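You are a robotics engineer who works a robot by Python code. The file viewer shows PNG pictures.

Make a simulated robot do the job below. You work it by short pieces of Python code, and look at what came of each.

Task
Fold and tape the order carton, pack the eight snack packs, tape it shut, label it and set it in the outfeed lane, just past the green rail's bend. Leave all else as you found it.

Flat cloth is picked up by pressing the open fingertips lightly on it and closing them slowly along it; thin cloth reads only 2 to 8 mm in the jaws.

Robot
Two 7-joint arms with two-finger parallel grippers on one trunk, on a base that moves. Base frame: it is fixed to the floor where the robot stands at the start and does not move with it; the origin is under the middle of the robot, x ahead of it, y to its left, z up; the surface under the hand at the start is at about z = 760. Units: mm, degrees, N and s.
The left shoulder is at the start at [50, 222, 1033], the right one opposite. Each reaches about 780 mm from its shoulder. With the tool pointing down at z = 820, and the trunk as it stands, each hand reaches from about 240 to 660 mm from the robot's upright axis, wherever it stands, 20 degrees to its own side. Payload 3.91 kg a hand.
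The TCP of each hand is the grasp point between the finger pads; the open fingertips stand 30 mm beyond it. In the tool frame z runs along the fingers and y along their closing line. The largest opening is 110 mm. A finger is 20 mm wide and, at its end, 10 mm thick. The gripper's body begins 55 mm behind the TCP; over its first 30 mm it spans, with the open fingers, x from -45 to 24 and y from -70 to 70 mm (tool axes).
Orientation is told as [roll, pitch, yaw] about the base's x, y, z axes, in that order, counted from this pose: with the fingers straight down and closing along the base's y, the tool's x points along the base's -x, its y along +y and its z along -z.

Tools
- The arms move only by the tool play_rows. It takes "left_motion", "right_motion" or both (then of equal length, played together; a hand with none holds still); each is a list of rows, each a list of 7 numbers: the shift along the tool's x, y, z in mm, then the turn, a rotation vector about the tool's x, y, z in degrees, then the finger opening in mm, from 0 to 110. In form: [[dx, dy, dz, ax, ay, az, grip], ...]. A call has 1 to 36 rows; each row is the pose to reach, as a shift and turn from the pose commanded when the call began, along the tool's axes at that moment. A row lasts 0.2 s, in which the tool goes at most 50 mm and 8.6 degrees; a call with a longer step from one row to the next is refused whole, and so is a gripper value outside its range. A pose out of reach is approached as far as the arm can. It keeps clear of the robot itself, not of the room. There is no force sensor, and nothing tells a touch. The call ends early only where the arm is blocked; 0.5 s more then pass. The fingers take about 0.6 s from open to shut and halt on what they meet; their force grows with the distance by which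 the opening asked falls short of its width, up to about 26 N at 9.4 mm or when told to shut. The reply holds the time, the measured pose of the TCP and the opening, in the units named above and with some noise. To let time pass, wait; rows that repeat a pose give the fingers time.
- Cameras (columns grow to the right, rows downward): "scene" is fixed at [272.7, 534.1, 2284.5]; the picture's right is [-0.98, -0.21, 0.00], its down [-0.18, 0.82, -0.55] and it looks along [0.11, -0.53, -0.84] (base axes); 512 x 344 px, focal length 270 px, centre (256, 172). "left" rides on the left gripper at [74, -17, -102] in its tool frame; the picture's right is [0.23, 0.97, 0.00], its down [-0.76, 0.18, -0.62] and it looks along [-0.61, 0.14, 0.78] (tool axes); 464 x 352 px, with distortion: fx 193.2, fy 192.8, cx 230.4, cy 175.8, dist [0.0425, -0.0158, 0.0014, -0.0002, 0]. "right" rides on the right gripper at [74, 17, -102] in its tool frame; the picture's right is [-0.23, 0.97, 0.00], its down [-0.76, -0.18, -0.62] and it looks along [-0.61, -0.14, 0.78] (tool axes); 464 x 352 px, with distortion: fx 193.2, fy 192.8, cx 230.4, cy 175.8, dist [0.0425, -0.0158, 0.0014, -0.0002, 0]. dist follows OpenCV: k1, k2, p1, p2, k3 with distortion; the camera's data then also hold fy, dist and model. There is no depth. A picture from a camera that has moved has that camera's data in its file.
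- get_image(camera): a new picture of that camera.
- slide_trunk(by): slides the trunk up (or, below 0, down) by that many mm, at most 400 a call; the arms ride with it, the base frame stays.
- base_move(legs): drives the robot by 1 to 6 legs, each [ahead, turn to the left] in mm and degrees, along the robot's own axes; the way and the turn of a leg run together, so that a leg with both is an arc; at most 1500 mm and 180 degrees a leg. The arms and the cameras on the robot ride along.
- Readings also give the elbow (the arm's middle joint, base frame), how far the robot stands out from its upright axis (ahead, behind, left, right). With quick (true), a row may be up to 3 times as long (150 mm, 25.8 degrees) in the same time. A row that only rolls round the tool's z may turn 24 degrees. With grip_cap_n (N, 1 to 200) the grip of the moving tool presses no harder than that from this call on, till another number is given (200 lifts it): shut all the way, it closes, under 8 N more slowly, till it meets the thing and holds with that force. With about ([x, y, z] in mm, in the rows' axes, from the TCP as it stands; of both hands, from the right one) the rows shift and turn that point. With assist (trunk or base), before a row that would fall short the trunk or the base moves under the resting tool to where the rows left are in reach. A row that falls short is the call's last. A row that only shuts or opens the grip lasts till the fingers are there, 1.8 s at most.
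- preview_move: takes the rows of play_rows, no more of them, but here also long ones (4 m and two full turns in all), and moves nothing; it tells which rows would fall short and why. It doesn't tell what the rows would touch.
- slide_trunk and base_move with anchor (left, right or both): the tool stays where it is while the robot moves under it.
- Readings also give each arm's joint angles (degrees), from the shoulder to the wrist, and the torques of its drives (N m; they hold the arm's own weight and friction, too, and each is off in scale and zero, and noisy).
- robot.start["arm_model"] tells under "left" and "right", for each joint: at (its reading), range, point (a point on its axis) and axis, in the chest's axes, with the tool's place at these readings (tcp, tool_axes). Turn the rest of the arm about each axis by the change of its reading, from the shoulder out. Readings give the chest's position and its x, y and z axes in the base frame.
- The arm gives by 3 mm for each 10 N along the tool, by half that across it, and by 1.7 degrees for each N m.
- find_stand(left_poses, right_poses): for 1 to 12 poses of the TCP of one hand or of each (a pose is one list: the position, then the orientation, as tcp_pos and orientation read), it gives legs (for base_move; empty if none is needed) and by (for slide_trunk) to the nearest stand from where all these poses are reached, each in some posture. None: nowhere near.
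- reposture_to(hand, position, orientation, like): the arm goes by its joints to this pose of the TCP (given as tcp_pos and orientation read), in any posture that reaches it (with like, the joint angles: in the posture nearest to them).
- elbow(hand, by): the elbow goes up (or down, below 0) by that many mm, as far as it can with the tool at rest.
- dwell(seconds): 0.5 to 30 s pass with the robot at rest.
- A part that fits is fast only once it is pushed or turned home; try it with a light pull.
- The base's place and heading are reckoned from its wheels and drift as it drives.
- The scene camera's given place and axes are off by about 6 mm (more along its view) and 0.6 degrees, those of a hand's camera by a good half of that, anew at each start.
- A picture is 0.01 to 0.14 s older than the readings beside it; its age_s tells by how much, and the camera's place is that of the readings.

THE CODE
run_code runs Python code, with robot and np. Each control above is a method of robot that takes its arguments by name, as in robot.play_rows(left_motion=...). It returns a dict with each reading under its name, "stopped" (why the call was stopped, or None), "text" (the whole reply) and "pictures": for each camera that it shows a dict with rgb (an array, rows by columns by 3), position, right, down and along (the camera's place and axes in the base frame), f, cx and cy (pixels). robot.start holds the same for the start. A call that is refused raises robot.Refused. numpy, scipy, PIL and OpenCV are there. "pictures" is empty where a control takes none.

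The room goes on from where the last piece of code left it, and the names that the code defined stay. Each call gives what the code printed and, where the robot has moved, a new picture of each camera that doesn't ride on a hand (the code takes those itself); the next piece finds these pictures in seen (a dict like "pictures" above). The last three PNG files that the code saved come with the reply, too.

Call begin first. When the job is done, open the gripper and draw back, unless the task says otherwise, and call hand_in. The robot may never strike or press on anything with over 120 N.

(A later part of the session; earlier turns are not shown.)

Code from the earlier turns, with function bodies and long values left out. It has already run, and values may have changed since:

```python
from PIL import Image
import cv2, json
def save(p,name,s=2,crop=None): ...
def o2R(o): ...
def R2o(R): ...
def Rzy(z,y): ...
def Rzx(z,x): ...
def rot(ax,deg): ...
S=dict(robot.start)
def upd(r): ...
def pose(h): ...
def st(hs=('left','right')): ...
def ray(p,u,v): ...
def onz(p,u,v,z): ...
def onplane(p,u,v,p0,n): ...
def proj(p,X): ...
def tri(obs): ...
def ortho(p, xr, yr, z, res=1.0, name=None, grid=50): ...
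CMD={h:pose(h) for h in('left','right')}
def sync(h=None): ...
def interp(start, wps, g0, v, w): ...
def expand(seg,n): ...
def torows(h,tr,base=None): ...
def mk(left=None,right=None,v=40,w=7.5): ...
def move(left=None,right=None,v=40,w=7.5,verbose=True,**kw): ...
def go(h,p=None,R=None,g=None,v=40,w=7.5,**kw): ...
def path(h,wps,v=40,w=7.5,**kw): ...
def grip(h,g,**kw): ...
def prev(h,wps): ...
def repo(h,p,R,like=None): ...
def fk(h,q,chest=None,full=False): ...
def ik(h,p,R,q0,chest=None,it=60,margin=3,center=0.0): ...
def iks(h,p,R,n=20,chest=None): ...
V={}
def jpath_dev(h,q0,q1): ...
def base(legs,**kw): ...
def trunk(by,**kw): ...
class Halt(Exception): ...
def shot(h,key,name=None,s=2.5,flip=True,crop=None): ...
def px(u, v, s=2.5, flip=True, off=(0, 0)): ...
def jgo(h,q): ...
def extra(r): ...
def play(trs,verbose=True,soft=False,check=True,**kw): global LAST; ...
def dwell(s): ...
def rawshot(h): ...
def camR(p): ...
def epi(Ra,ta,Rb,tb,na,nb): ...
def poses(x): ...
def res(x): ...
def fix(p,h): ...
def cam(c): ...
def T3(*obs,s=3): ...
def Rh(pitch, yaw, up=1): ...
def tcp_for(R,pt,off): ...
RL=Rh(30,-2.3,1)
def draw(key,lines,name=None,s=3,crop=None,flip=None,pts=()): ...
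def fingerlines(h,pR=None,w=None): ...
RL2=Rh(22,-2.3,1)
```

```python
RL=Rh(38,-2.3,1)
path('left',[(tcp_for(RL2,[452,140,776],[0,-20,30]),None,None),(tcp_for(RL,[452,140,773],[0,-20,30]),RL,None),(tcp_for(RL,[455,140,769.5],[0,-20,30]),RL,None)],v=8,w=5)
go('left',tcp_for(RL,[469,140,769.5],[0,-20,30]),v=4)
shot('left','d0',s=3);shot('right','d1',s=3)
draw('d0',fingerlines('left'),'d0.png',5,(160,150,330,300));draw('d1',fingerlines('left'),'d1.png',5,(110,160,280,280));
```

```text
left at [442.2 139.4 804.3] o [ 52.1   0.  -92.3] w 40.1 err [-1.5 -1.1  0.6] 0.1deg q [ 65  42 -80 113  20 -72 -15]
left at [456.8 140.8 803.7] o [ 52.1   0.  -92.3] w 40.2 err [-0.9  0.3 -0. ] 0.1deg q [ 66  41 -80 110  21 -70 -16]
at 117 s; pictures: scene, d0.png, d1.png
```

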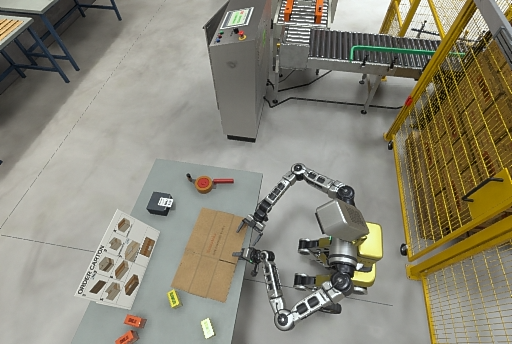

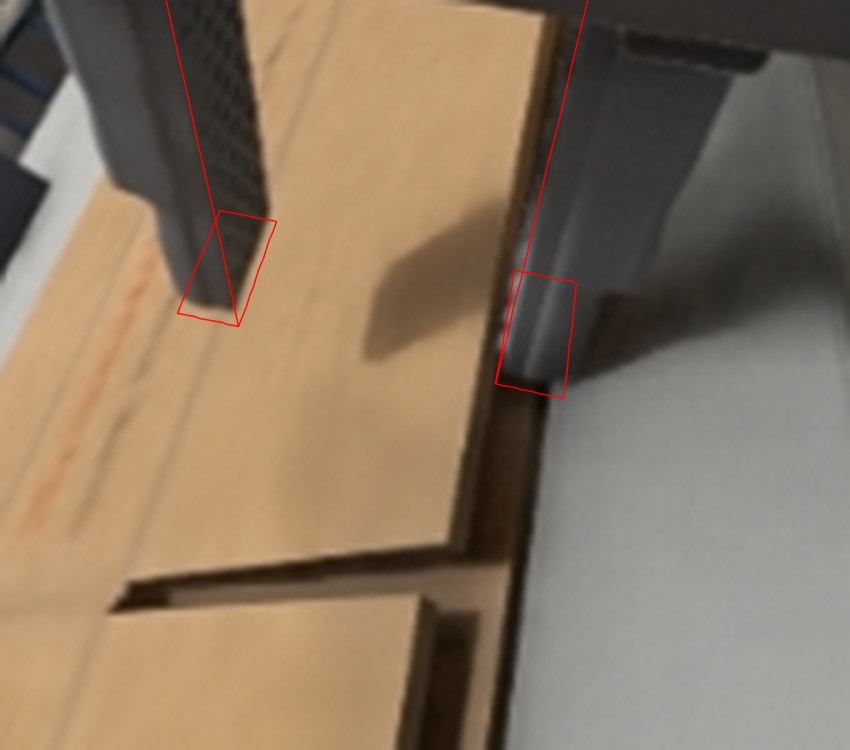

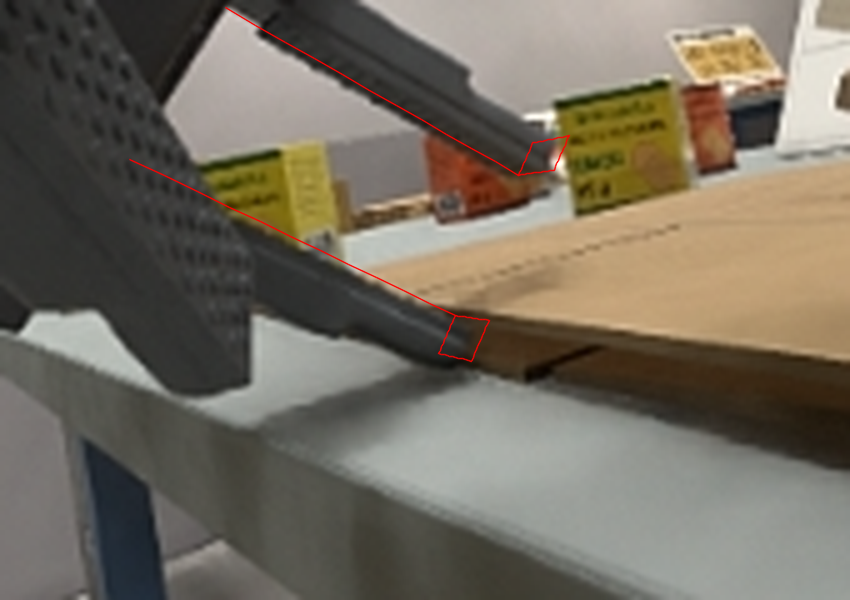

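```python
path('left',[(tcp_for(RL,[473,140,771],[0,-20,30]),None,None),(tcp_for(RL,[477,140,774],[0,-20,30]),None,None),(tcp_for(RL,[482,140,779],[0,-20,30]),None,None)],v=2.5)
shot('left','d0',s=3);shot('right','d1',s=3)
draw('d0',[],'d0.png',5,(160,150,330,300));draw('d1',[],'d1.png',5,(110,160,280,280));
```

```text
left at [469.9 141.3 812.9] o [ 52.1   0.  -92.3] w 40.2 err [-0.8  0.8 -0.3] 0.1deg q [ 68  41 -81 108  24 -69 -17]
at 119 s; pictures: scene, d0.png, d1.png
```

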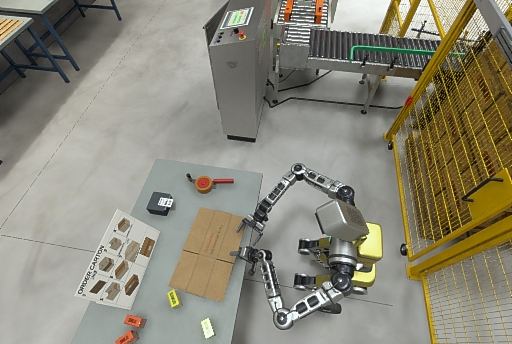

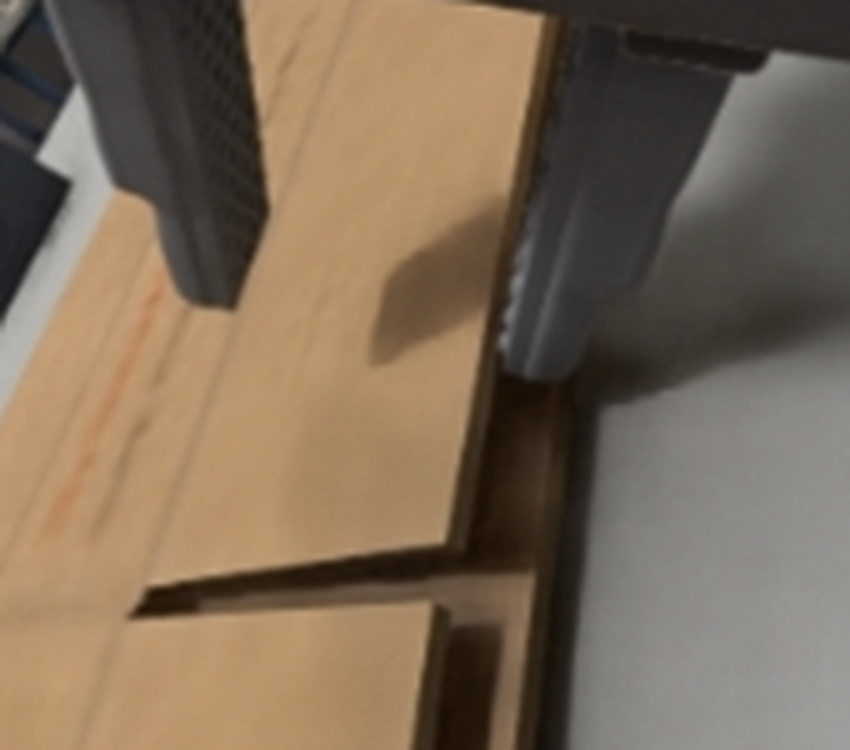

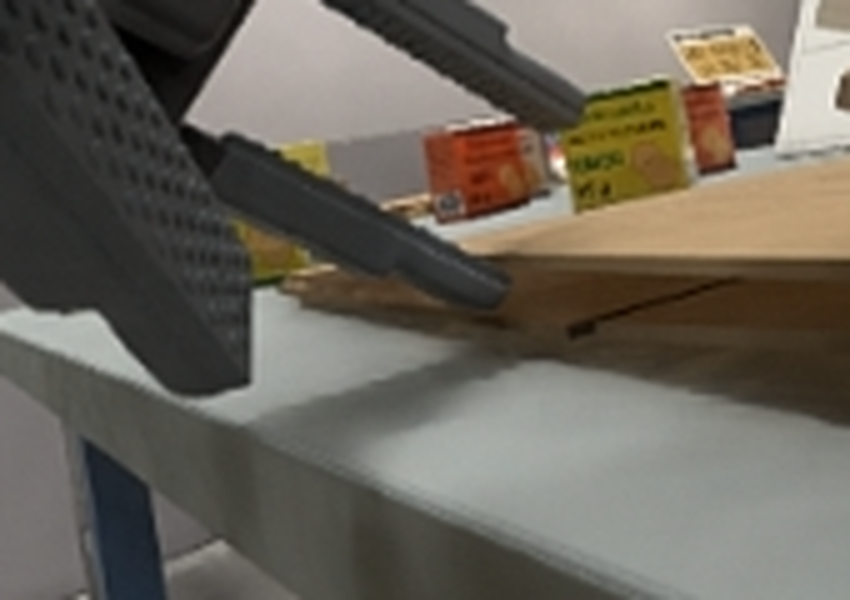

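```python
def arc(tip0,tip1,p0,p1,yaw,off,n,up=1,g=None):
    out=[]
    for t in np.arange(1,n+1)/n:
        R=Rh(p0+(p1-p0)*t,yaw,up);out.append((tcp_for(R,np.array(tip0)+(np.array(tip1)-np.array(tip0))*t,off),R,g))
    return out
path('left',arc([482,140,779],[484,140,777],38,10,-2.3,[0,-20,30],8),w=4)
shot('right','d1',s=3);a=draw('d1',[],None,5,(110,160,280,280))
RL=Rh(10,-2.3,1)
path('left',[(tcp_for(RL,[485,140,774],[0,-20,30]),RL,None),(tcp_for(RL,[496,140,774],[0,-20,30]),RL,None)],v=10)
shot('left','d0',s=3);shot('right','d1',s=3)
draw('d0',[],'d0.png',5,(160,150,330,300));save(np.vstack([a,draw('d1',[],None,5,(110,160,280,280))]),'d1.png',1)
```

```text
left at [457.3 141.9 801. ] o [ 79.9  -0.1 -92.3] w 40.2 err [-0.6  0.9 -0.9] 0.1deg q [ 54  42 -84 110 -24 -66   4]
left at [468.1 140.5 798.2] o [ 79.9   0.  -92.4] w 39.9 err [-1.8 -0.5 -0.7] 0.1deg q [ 55  41 -85 107 -23 -64   5]
at 122 s; pictures: scene, d0.png, d1.png
```

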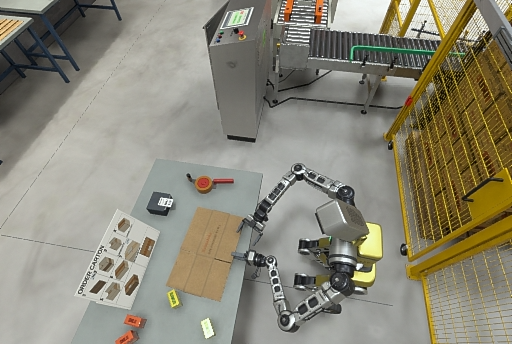

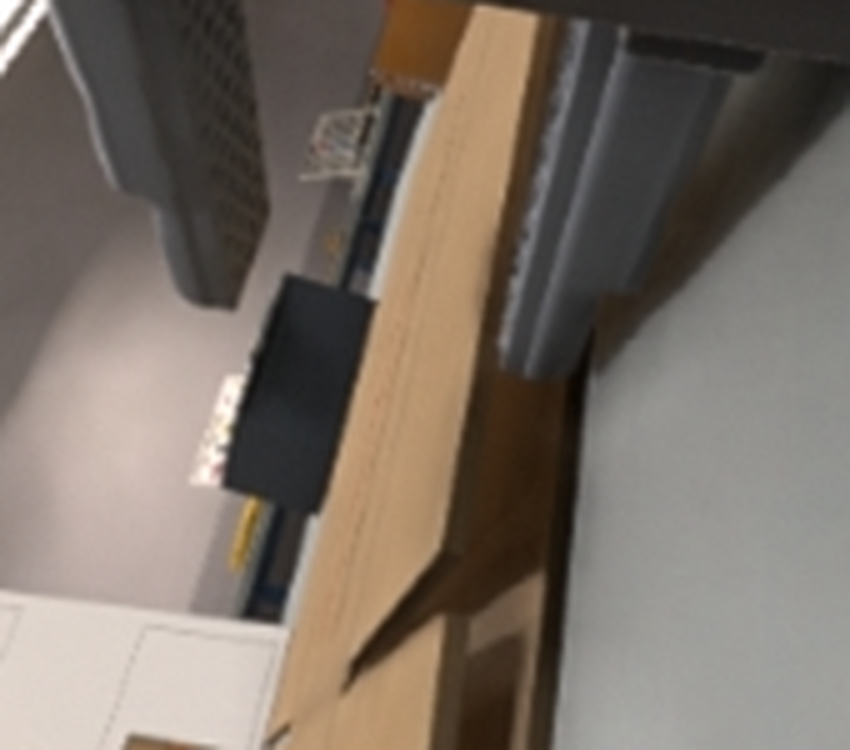

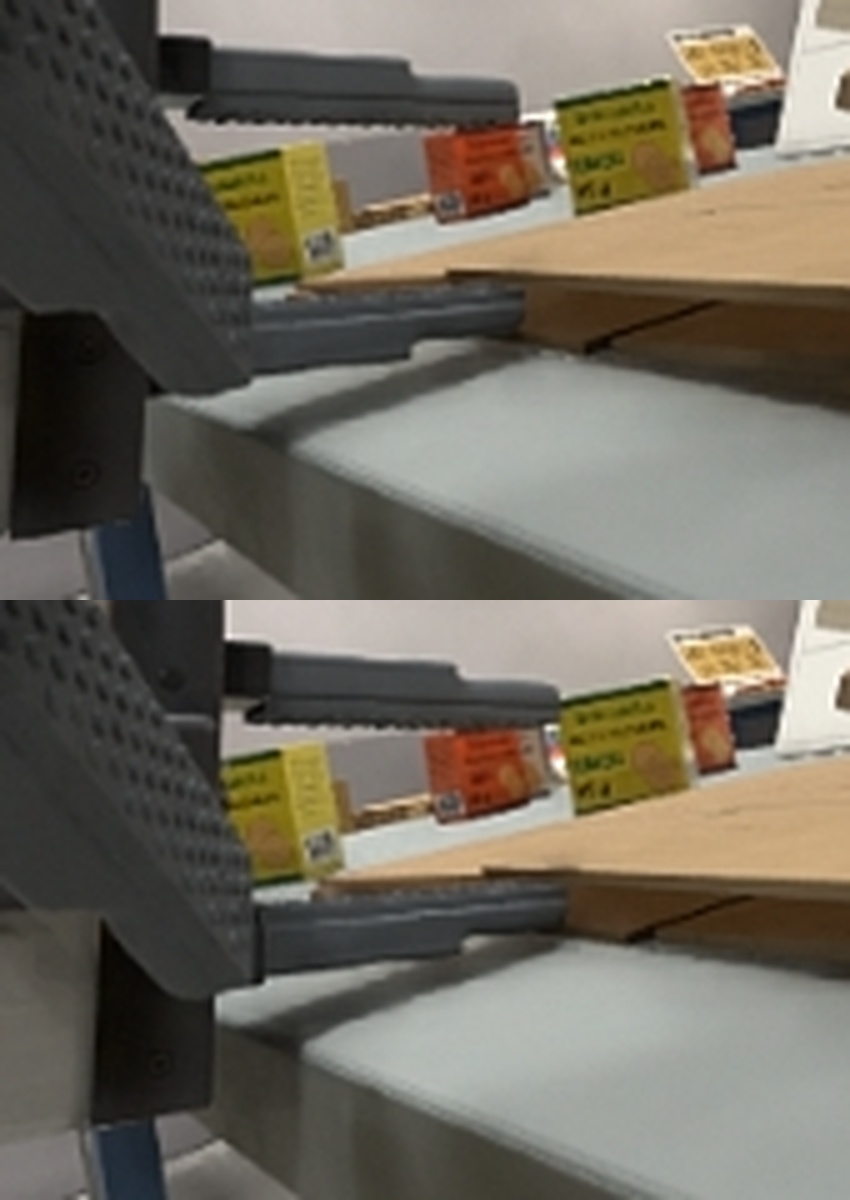

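```python
path('right',[([420,-30,880],o2R([0,-45,45]),None),([480,-60,920],o2R([0,-35,20]),None)])
go('left',tcp_for(RL,[492,140,776],[0,-20,30]),v=5)
go('left',tcp_for(RL,[442,140,776],[0,-20,30]),v=8)
shot('left','d0',s=2.5);shot('right','d1',s=2.5)
```

```text
right at [480.5 -61.1 918.6] o [ -0.3 -34.8  20.1] w 110.0 err [ 0.5 -1.1 -1.4] 0.3deg q [ 96  28 -88  90  71 -69  46]
left at [464.5 140.4 802.1] o [ 79.9   0.  -92.3] w 40.0 err [-1.4 -0.6  1.2] 0.1deg q [ 55  41 -85 108 -23 -65   5]
left at [415.3 140.5 799.8] o [ 79.9   0.  -92.3] w 40.0 err [-0.6 -0.5 -1.1] 0.1deg q [ 51  45 -85 118 -27 -71   4]
at 126 s; pictures: scene, d0.png, d1.png
```

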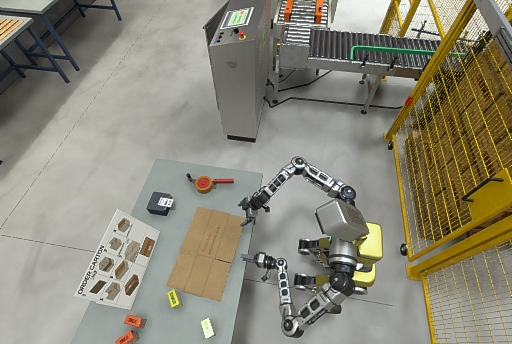

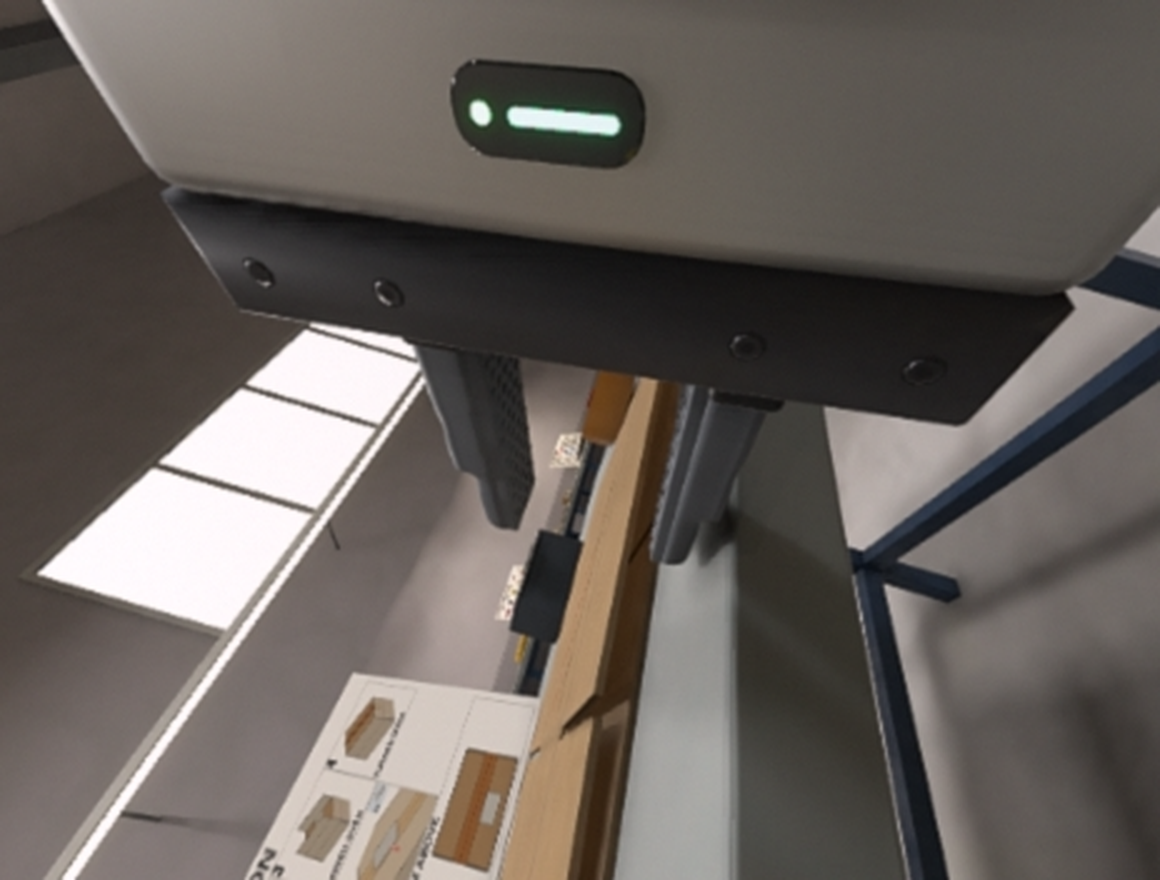

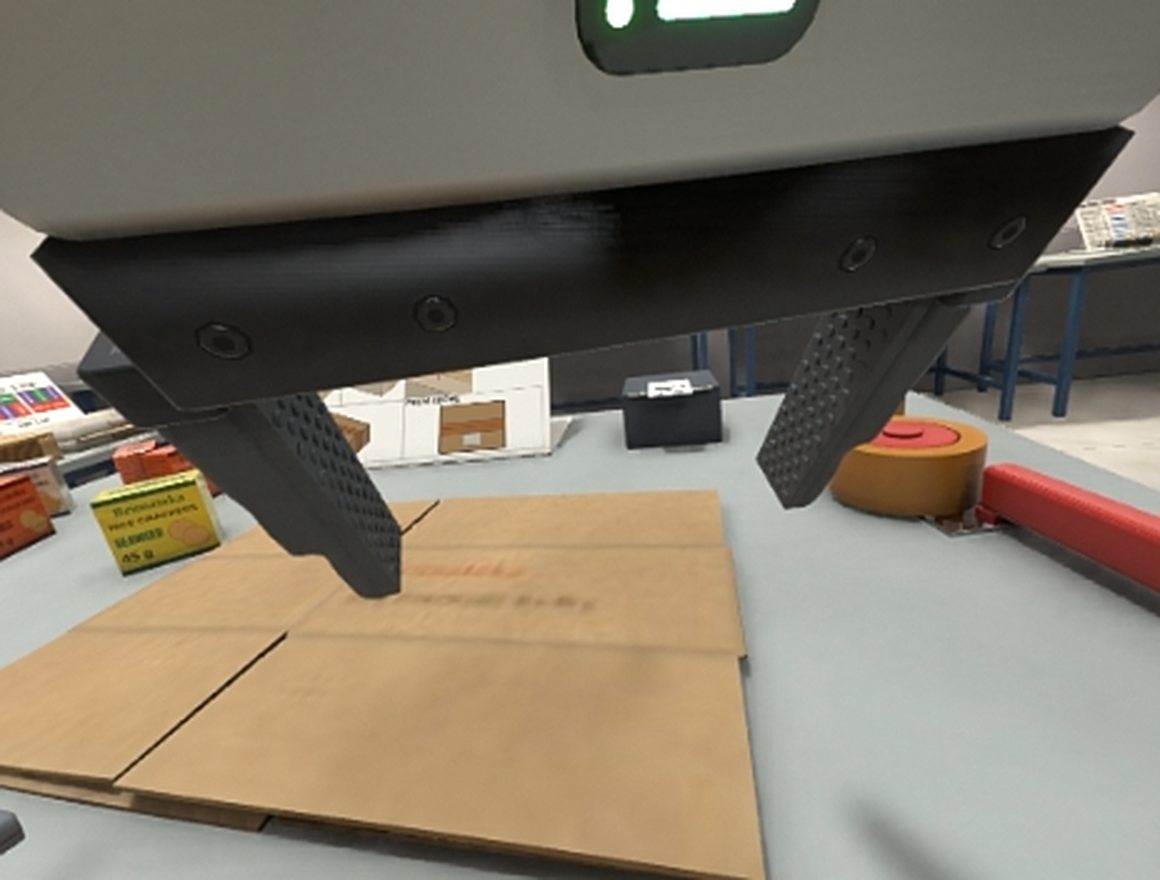

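```python
draw('d0',[],'d0.png',8,(200,200,300,330));draw('d1',[],'d1.png',8,(20,285,140,345));
```

```text
at 126 s; pictures: d0.png, d1.png
```

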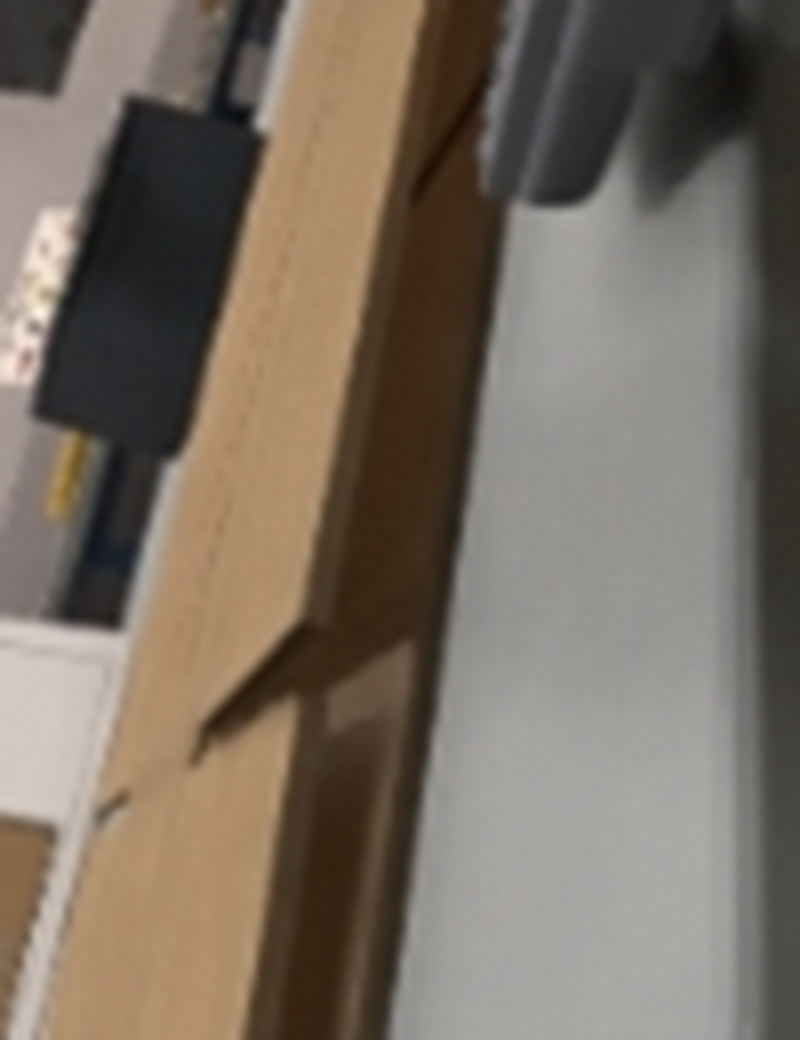

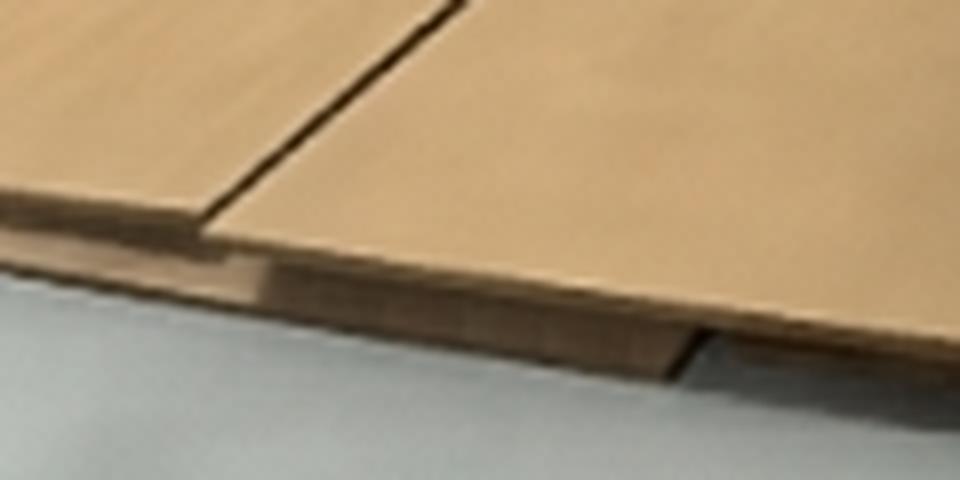

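```python
def TT(*obs):
    X,e=tri([(V[k],*px(u,v,s,'dist' in V[k],off)) for k,u,v,s,off in obs]);print(X,e);return X
A=TT(('d0',304,617,8,(200,200)),('d1',200,232,8,(20,285)))
B=TT(('d0',299,693,8,(200,200)),('d1',200,214,8,(20,285)))
print('bottom edge',[onz(V['d1'],*px(u,v,8,True,(20,285)),762) for u,v in[(10,272),(668,380)]])
print('bottom edge L',[onz(V['d0'],*px(u,v,8,True,(200,200)),759.5) for u,v in[(390,1000),(438,640),(497,230)]])
print('A right corner',onz(V['d1'],*px(763,878,2.5),778),'far',onz(V['d1'],*px(717,491,2.5),776))
```

```text
[493.7 175.9 776.1] [0.5, 0.5]
[497.6 182.1 774.3] [0.7, 0.7]
bottom edge [array([494.9, 219.9, 762. ]), array([489.1, 101. , 762. ])]
bottom edge L [array([502.6, 205. , 759.5]), array([503.2, 172. , 759.5]), array([502.1, 121.1, 759.5])]
A right corner [479.2 -96.5 778. ] far [ 776.7 -111.9  776. ]
at 126 s; pictures: none, as the robot has not moved
```

```python
off=[0,-55,30];RL=Rh(36,-2.8,1)
path('left',[(CMD['left'][0]+[-10,0,30],None,None),(tcp_for(RL,[470,140,785],off),RL,110),(tcp_for(RL,[482,140,770.5],off),RL,110)],v=20)
path('left',[(tcp_for(RL,[496,140,770.5],off),None,None),(tcp_for(RL,[500,140,772],off),None,None),(tcp_for(RL,[504,140,775],off),None,None)],v=3)
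path('left',arc([504,140,775],[507,140,778],36,12,-2.8,off,6),w=4)
shot('left','d0',s=2.5);shot('right','d1',s=2.5)
```

```text
left at [488.4 138.9 831.4] o [ 54.2   0.  -92.8] w 110.0 err [-1.6 -0.7 -1.2] 0.2deg q [ 69  39 -78 104  24 -68 -20]
left at [510.6 139.3 837. ] o [ 54.2   0.  -92.8] w 110.1 err [-1.4 -0.3 -0.1] 0.2deg q [ 70  37 -77  99  26 -66 -23]
left at [487.8 140.8 839.3] o [ 78.2   0.  -92.7] w 110.1 err [-1.3 -0.1  1.3] 0.2deg q [ 59  41 -80 108 -14 -63  -3]
at 132 s; pictures: scene, d0.png, d1.png
```

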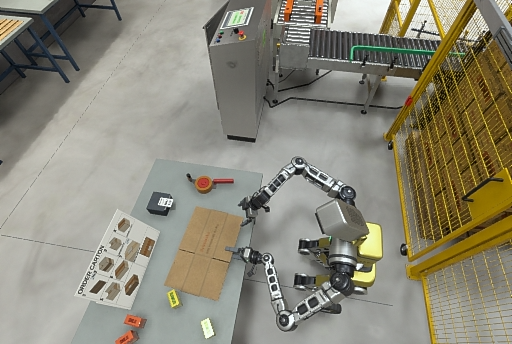

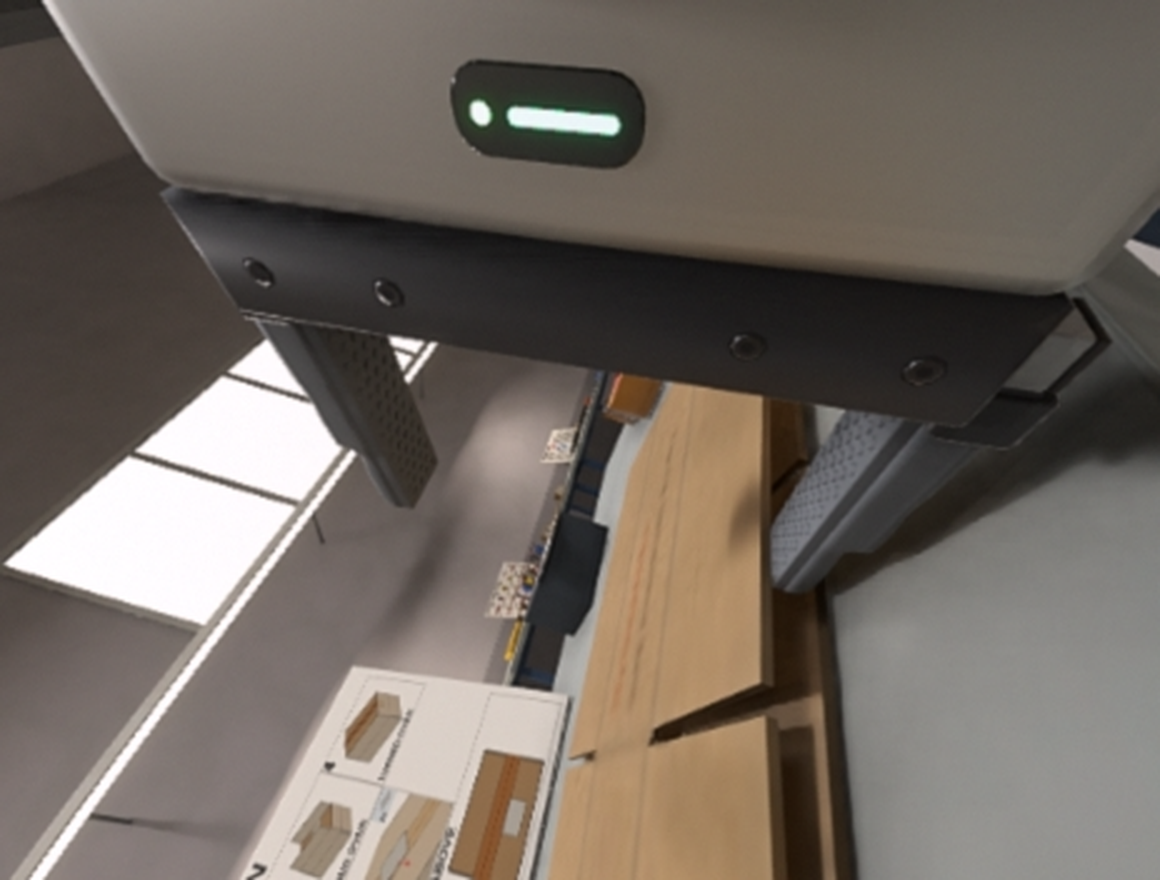

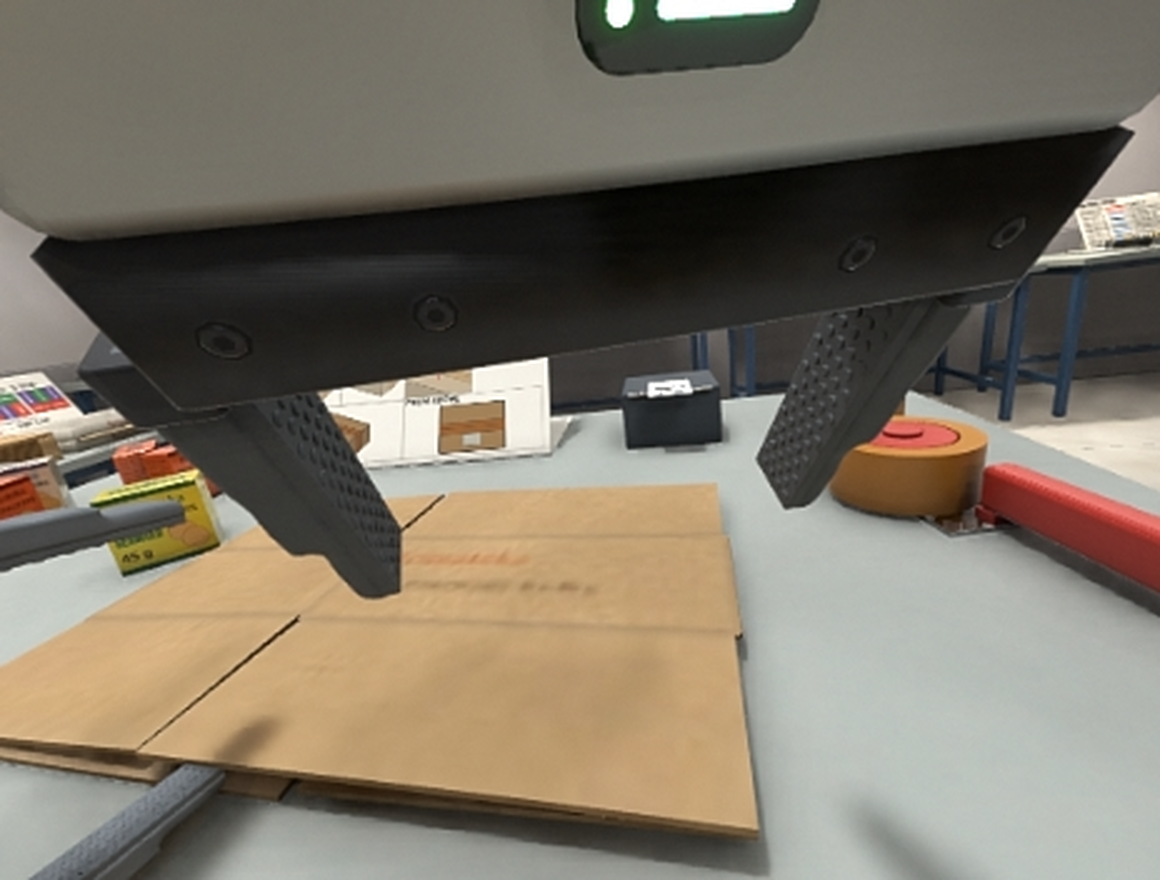

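```python
RR=o2R([0,-45,25]);offR=[10,0,30]
path('right',[(tcp_for(RR,[625,10,830],offR),RR,80),(tcp_for(RR,[625,10,785],offR),RR,80)])
go('right',tcp_for(RR,[625,10,763],offR),v=6)
shot('left','d0',s=2)
go('right',tcp_for(RR,[610,10,763],offR),v=5)
shot('left','d1',s=2)
```

```text
right at [612.2   4.5 814.6] o [  0. -45.  25.] w 80.1 err [0.  0.5 1.3] 0.0deg q [ 81   3 -87  41  68 -42  20]
right at [612.2   2.8 800.4] o [  1.1 -45.7  24.4] w 79.9 err [ 0.  -1.2  9.1] 1.1deg q [ 79   2 -87  40  68 -39  19]
right at [599.8   3.2 798.9] o [  1.5 -46.4  23.5] w 79.7 err [ 2.6 -0.8  7.6] 1.8deg q [ 80   6 -91  48  64 -39  29]
at 136 s; pictures: scene, d0.png, d1.png
```

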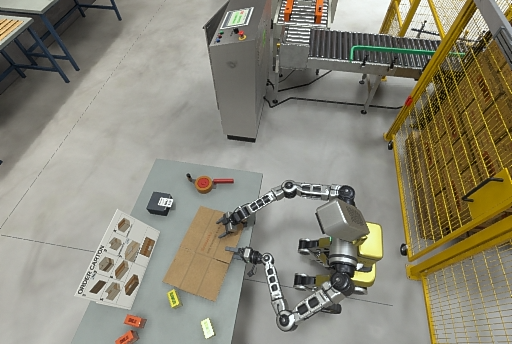

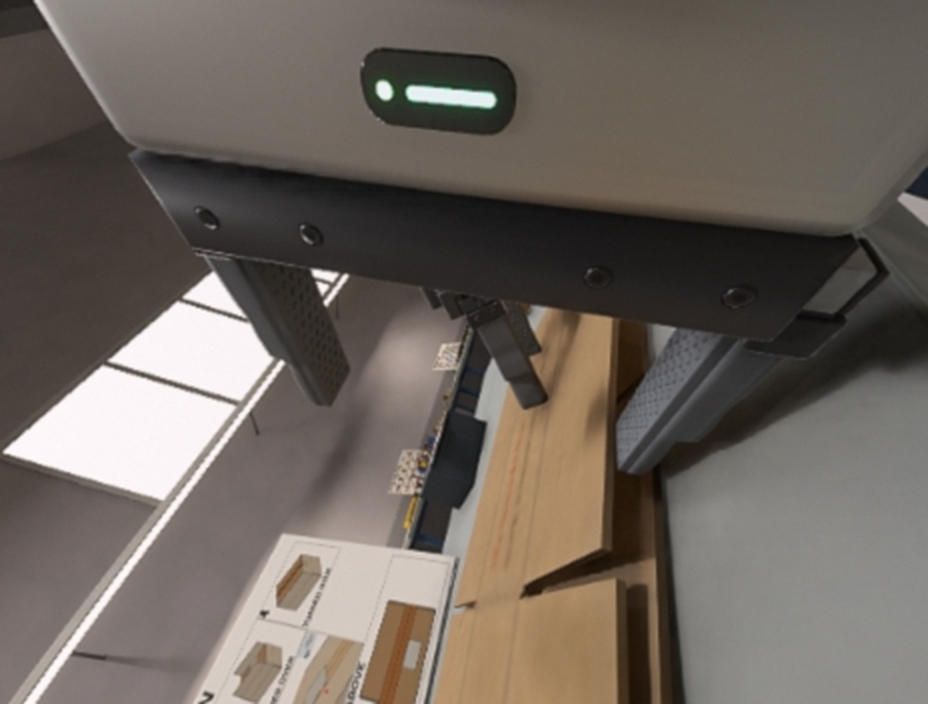

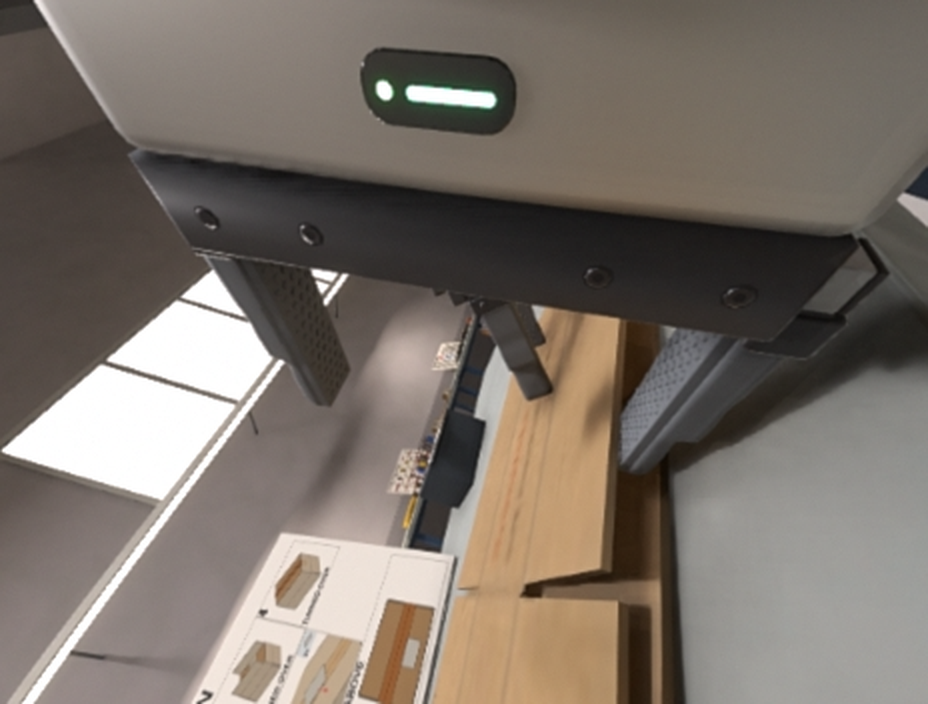

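```python
go('right',tcp_for(RR,[612,10,768.5],offR),v=5)
RL=Rh(8,-2.8,1)
path('left',[(tcp_for(Rh(12,-2.8),[515,140,779],off),None,None),(tcp_for(RL,[545,140,781],off),RL,None)],v=6)
shot('left','d0',s=2);shot('right','d1',s=2)
```

```text
right at [600.3   3.2 799.3] o [  1.3 -45.8  23.9] w 80.0 err [ 1.1 -0.8  2.5] 1.2deg q [ 80   6 -90  47  65 -39  27]
left at [519.7 140.8 839.6] o [ 81.7   0.2 -92.8] w 110.1 err [-3.3 -0.3 -0. ] 0.4deg q [ 59  38 -79  99 -18 -57   0]
at 138 s; pictures: scene, d0.png, d1.png
```

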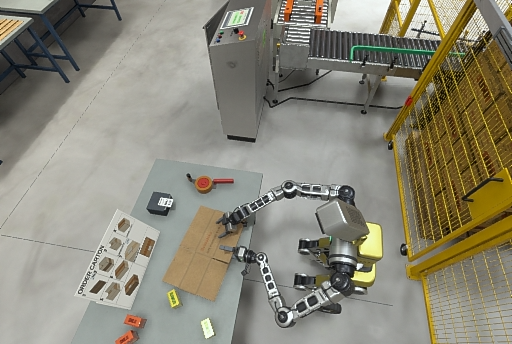

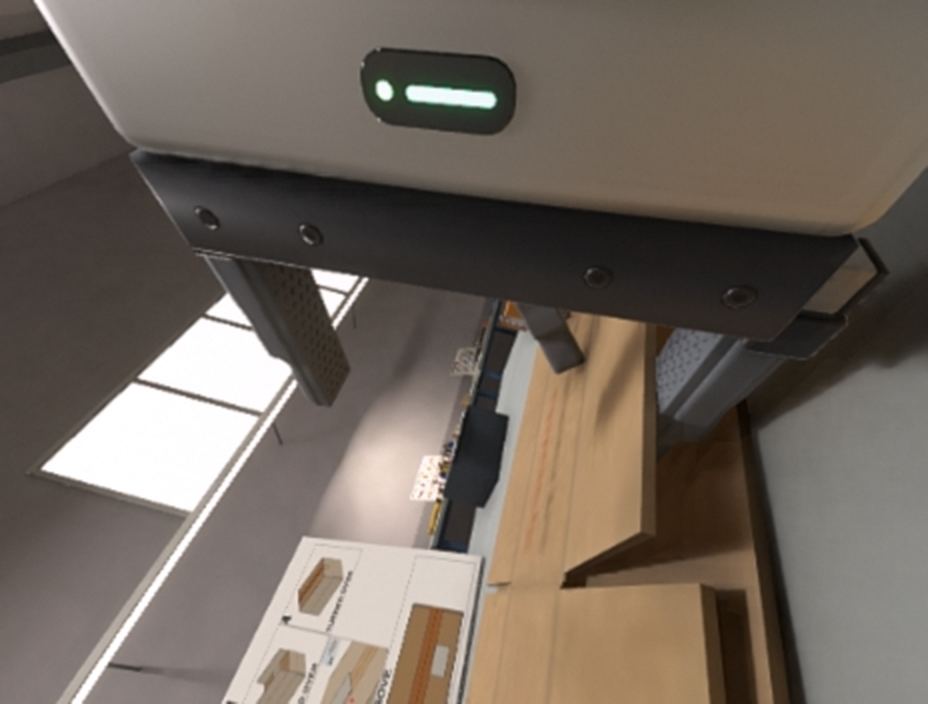

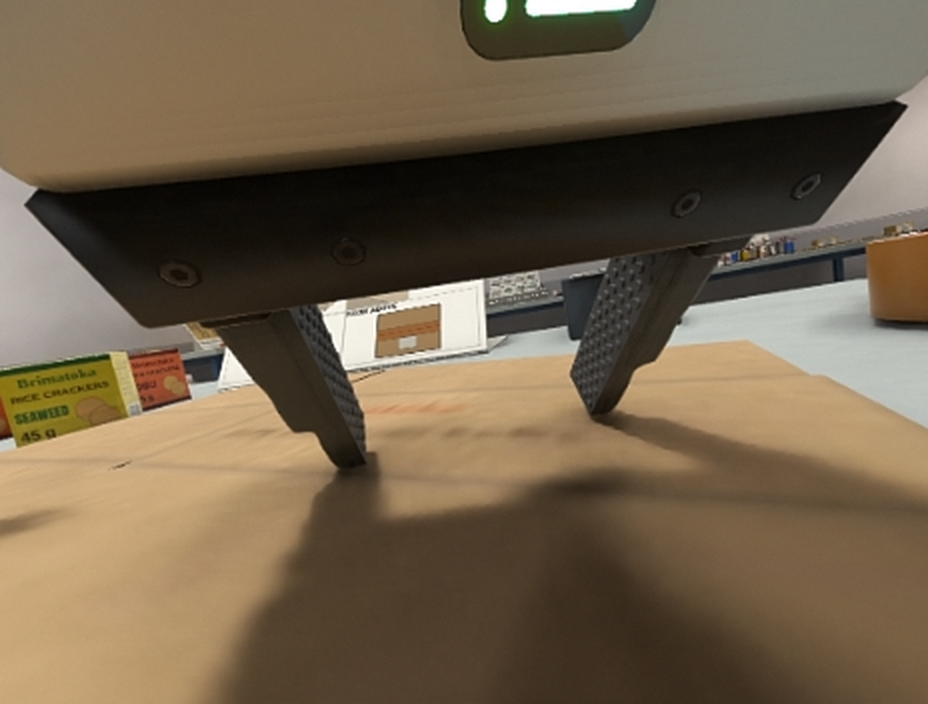

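```python
RR=o2R([0,-50,15])
path('right',[(CMD['right'][0]+[0,0,20],None,None),(tcp_for(RR,[652,5,792],offR),RR,80)],v=12)
go('right',tcp_for(RR,[652,5,769],offR),v=5)
RL=Rh(11,-6,1)
go('left',tcp_for(RL,[572,140,783],off),RL,v=6)
shot('left','d0',s=2);shot('right','d1',s=2)
```

```text
right at [634.5  -0.3 819. ] o [  0.1 -50.1  14.9] w 79.8 err [-1.5 -1.   0.1] 0.1deg q [ 81  -3 -90  33  58 -38  35]
right at [636.4   1.3 800.1] o [  0.6 -50.5  14.5] w 79.8 err [0.4 0.6 4.2] 0.6deg q [ 79  -4 -90  30  58 -35  34]
left at [551.3 142.  842.3] o [ 79.1   0.2 -96.1] w 110.1 err [-1.8  0.  -0.4] 0.2deg q [ 62  37 -78  92 -12 -48  -4]
at 143 s; pictures: scene, d0.png, d1.png
```

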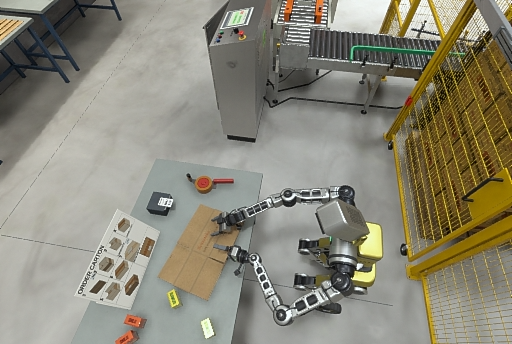

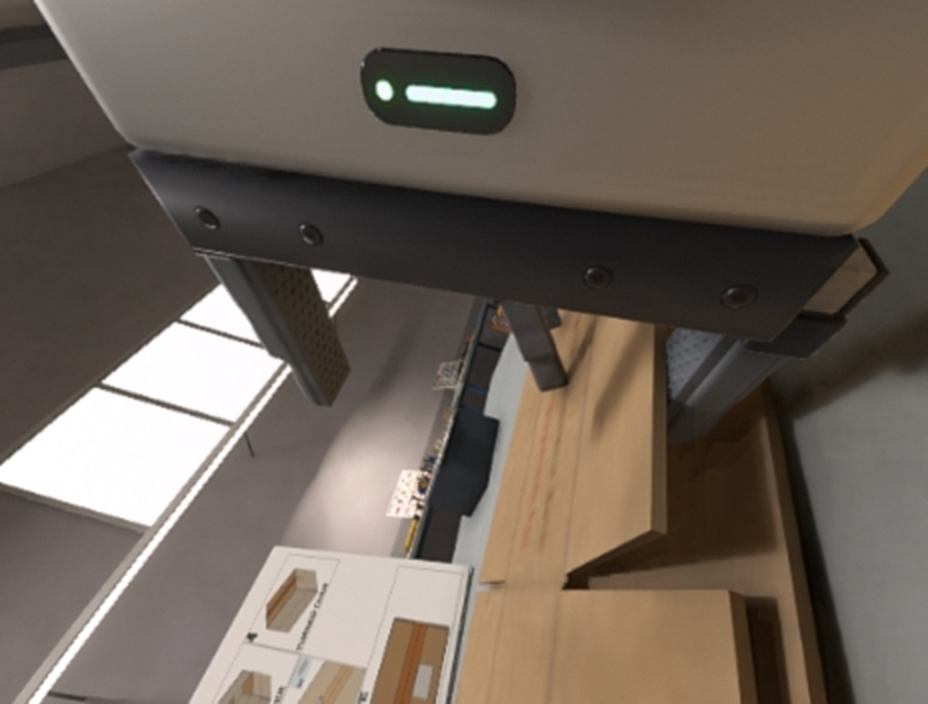

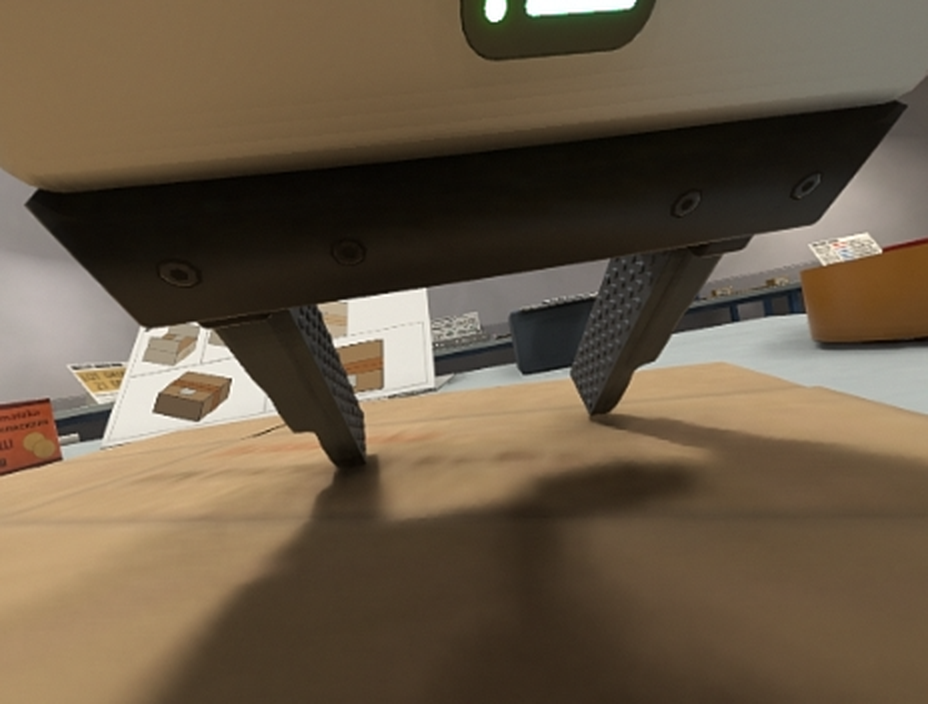

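```python
path('right',[(CMD['right'][0]+[-10,0,50],None,None),([500,-60,980],o2R([0,-25,25]),110)],v=25)
shot('right','d1',s=2.5)
a=ortho(V['d1'],(400,900),(-200,480),775,0.7);save(a,'o.png',1)
```

```text
right at [499.5 -60.8 980.3] o [ -0.1 -24.9  25.1] w 110.0 err [-0.5 -0.8  0.3] 0.1deg q [101  19 -83  70  85 -82  26]
at 146 s; pictures: scene, d1.png, o.png
```

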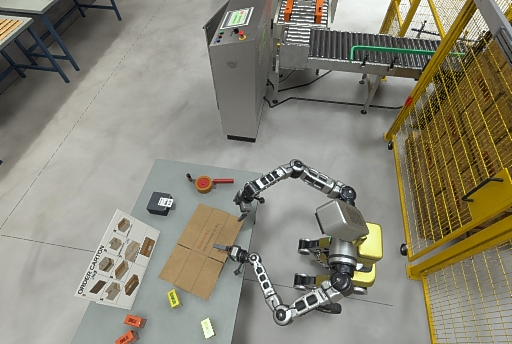

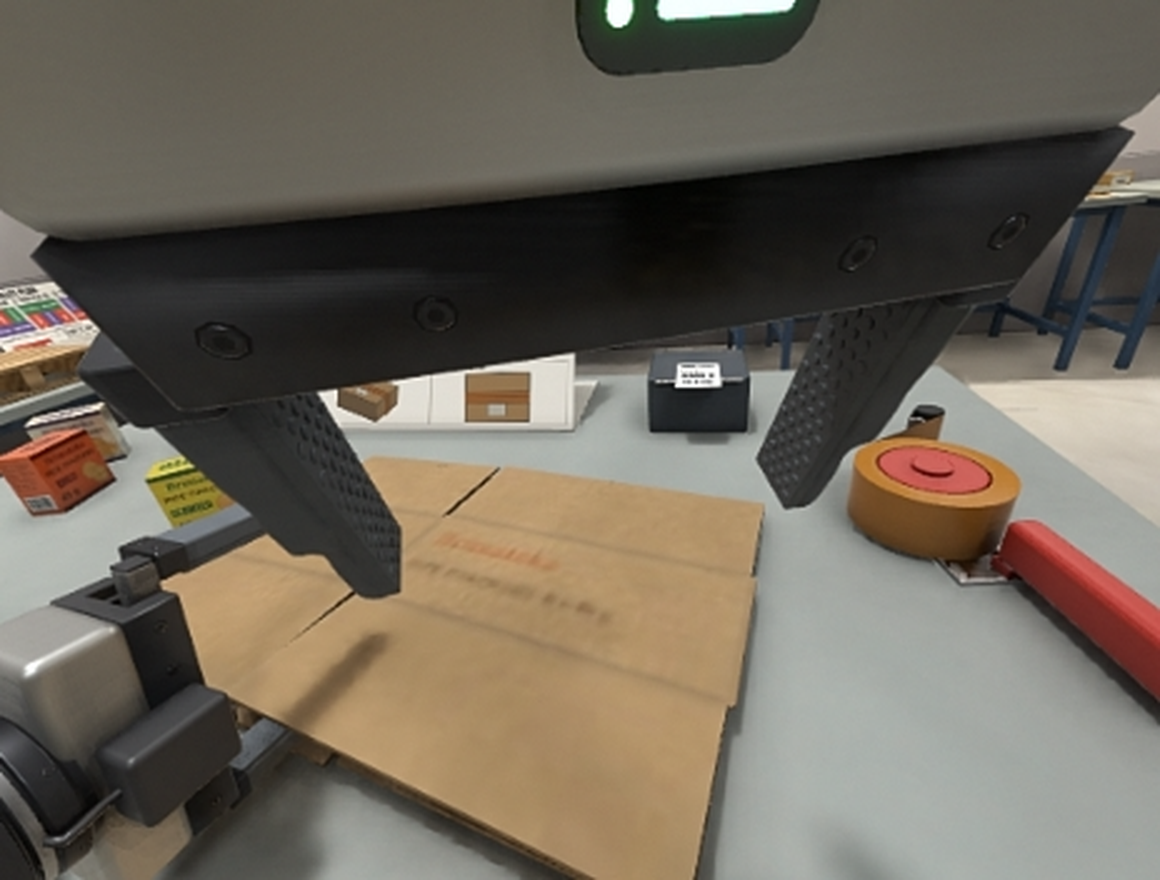

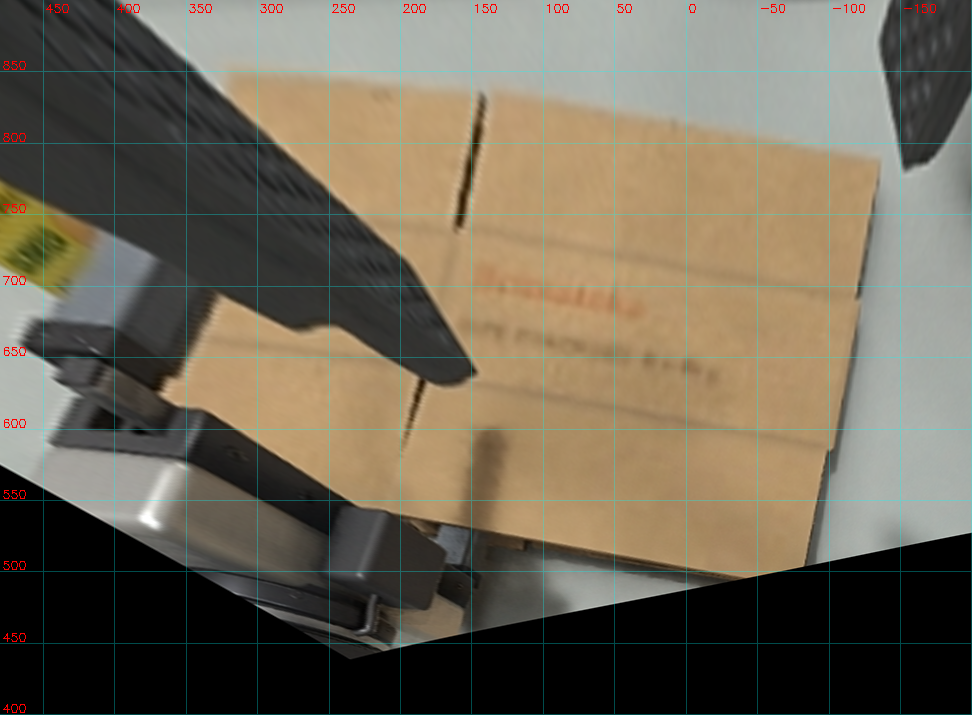

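```python
RL=Rh(12,-10,1);p0=CMD['left'][0];p1=np.array([549,141,834.])
tr=mk(left=[(p1,RL,110)],v=5)['left']
tr+=[(p1,RL,g) for g in np.linspace(100,0,11)]+[(p1,RL,0)]*2
play({'left':tr})
shot('left','d0',s=2);shot('right','d1',s=2)
```

```text
left at [548.1 140.8 834. ] o [  78.1    0.1 -100. ] w 3.1 err [-0.9 -0.2  0. ] 0.1deg q [ 62  38 -79  93 -11 -43  -4]
at 149 s; pictures: scene, d0.png, d1.png
```

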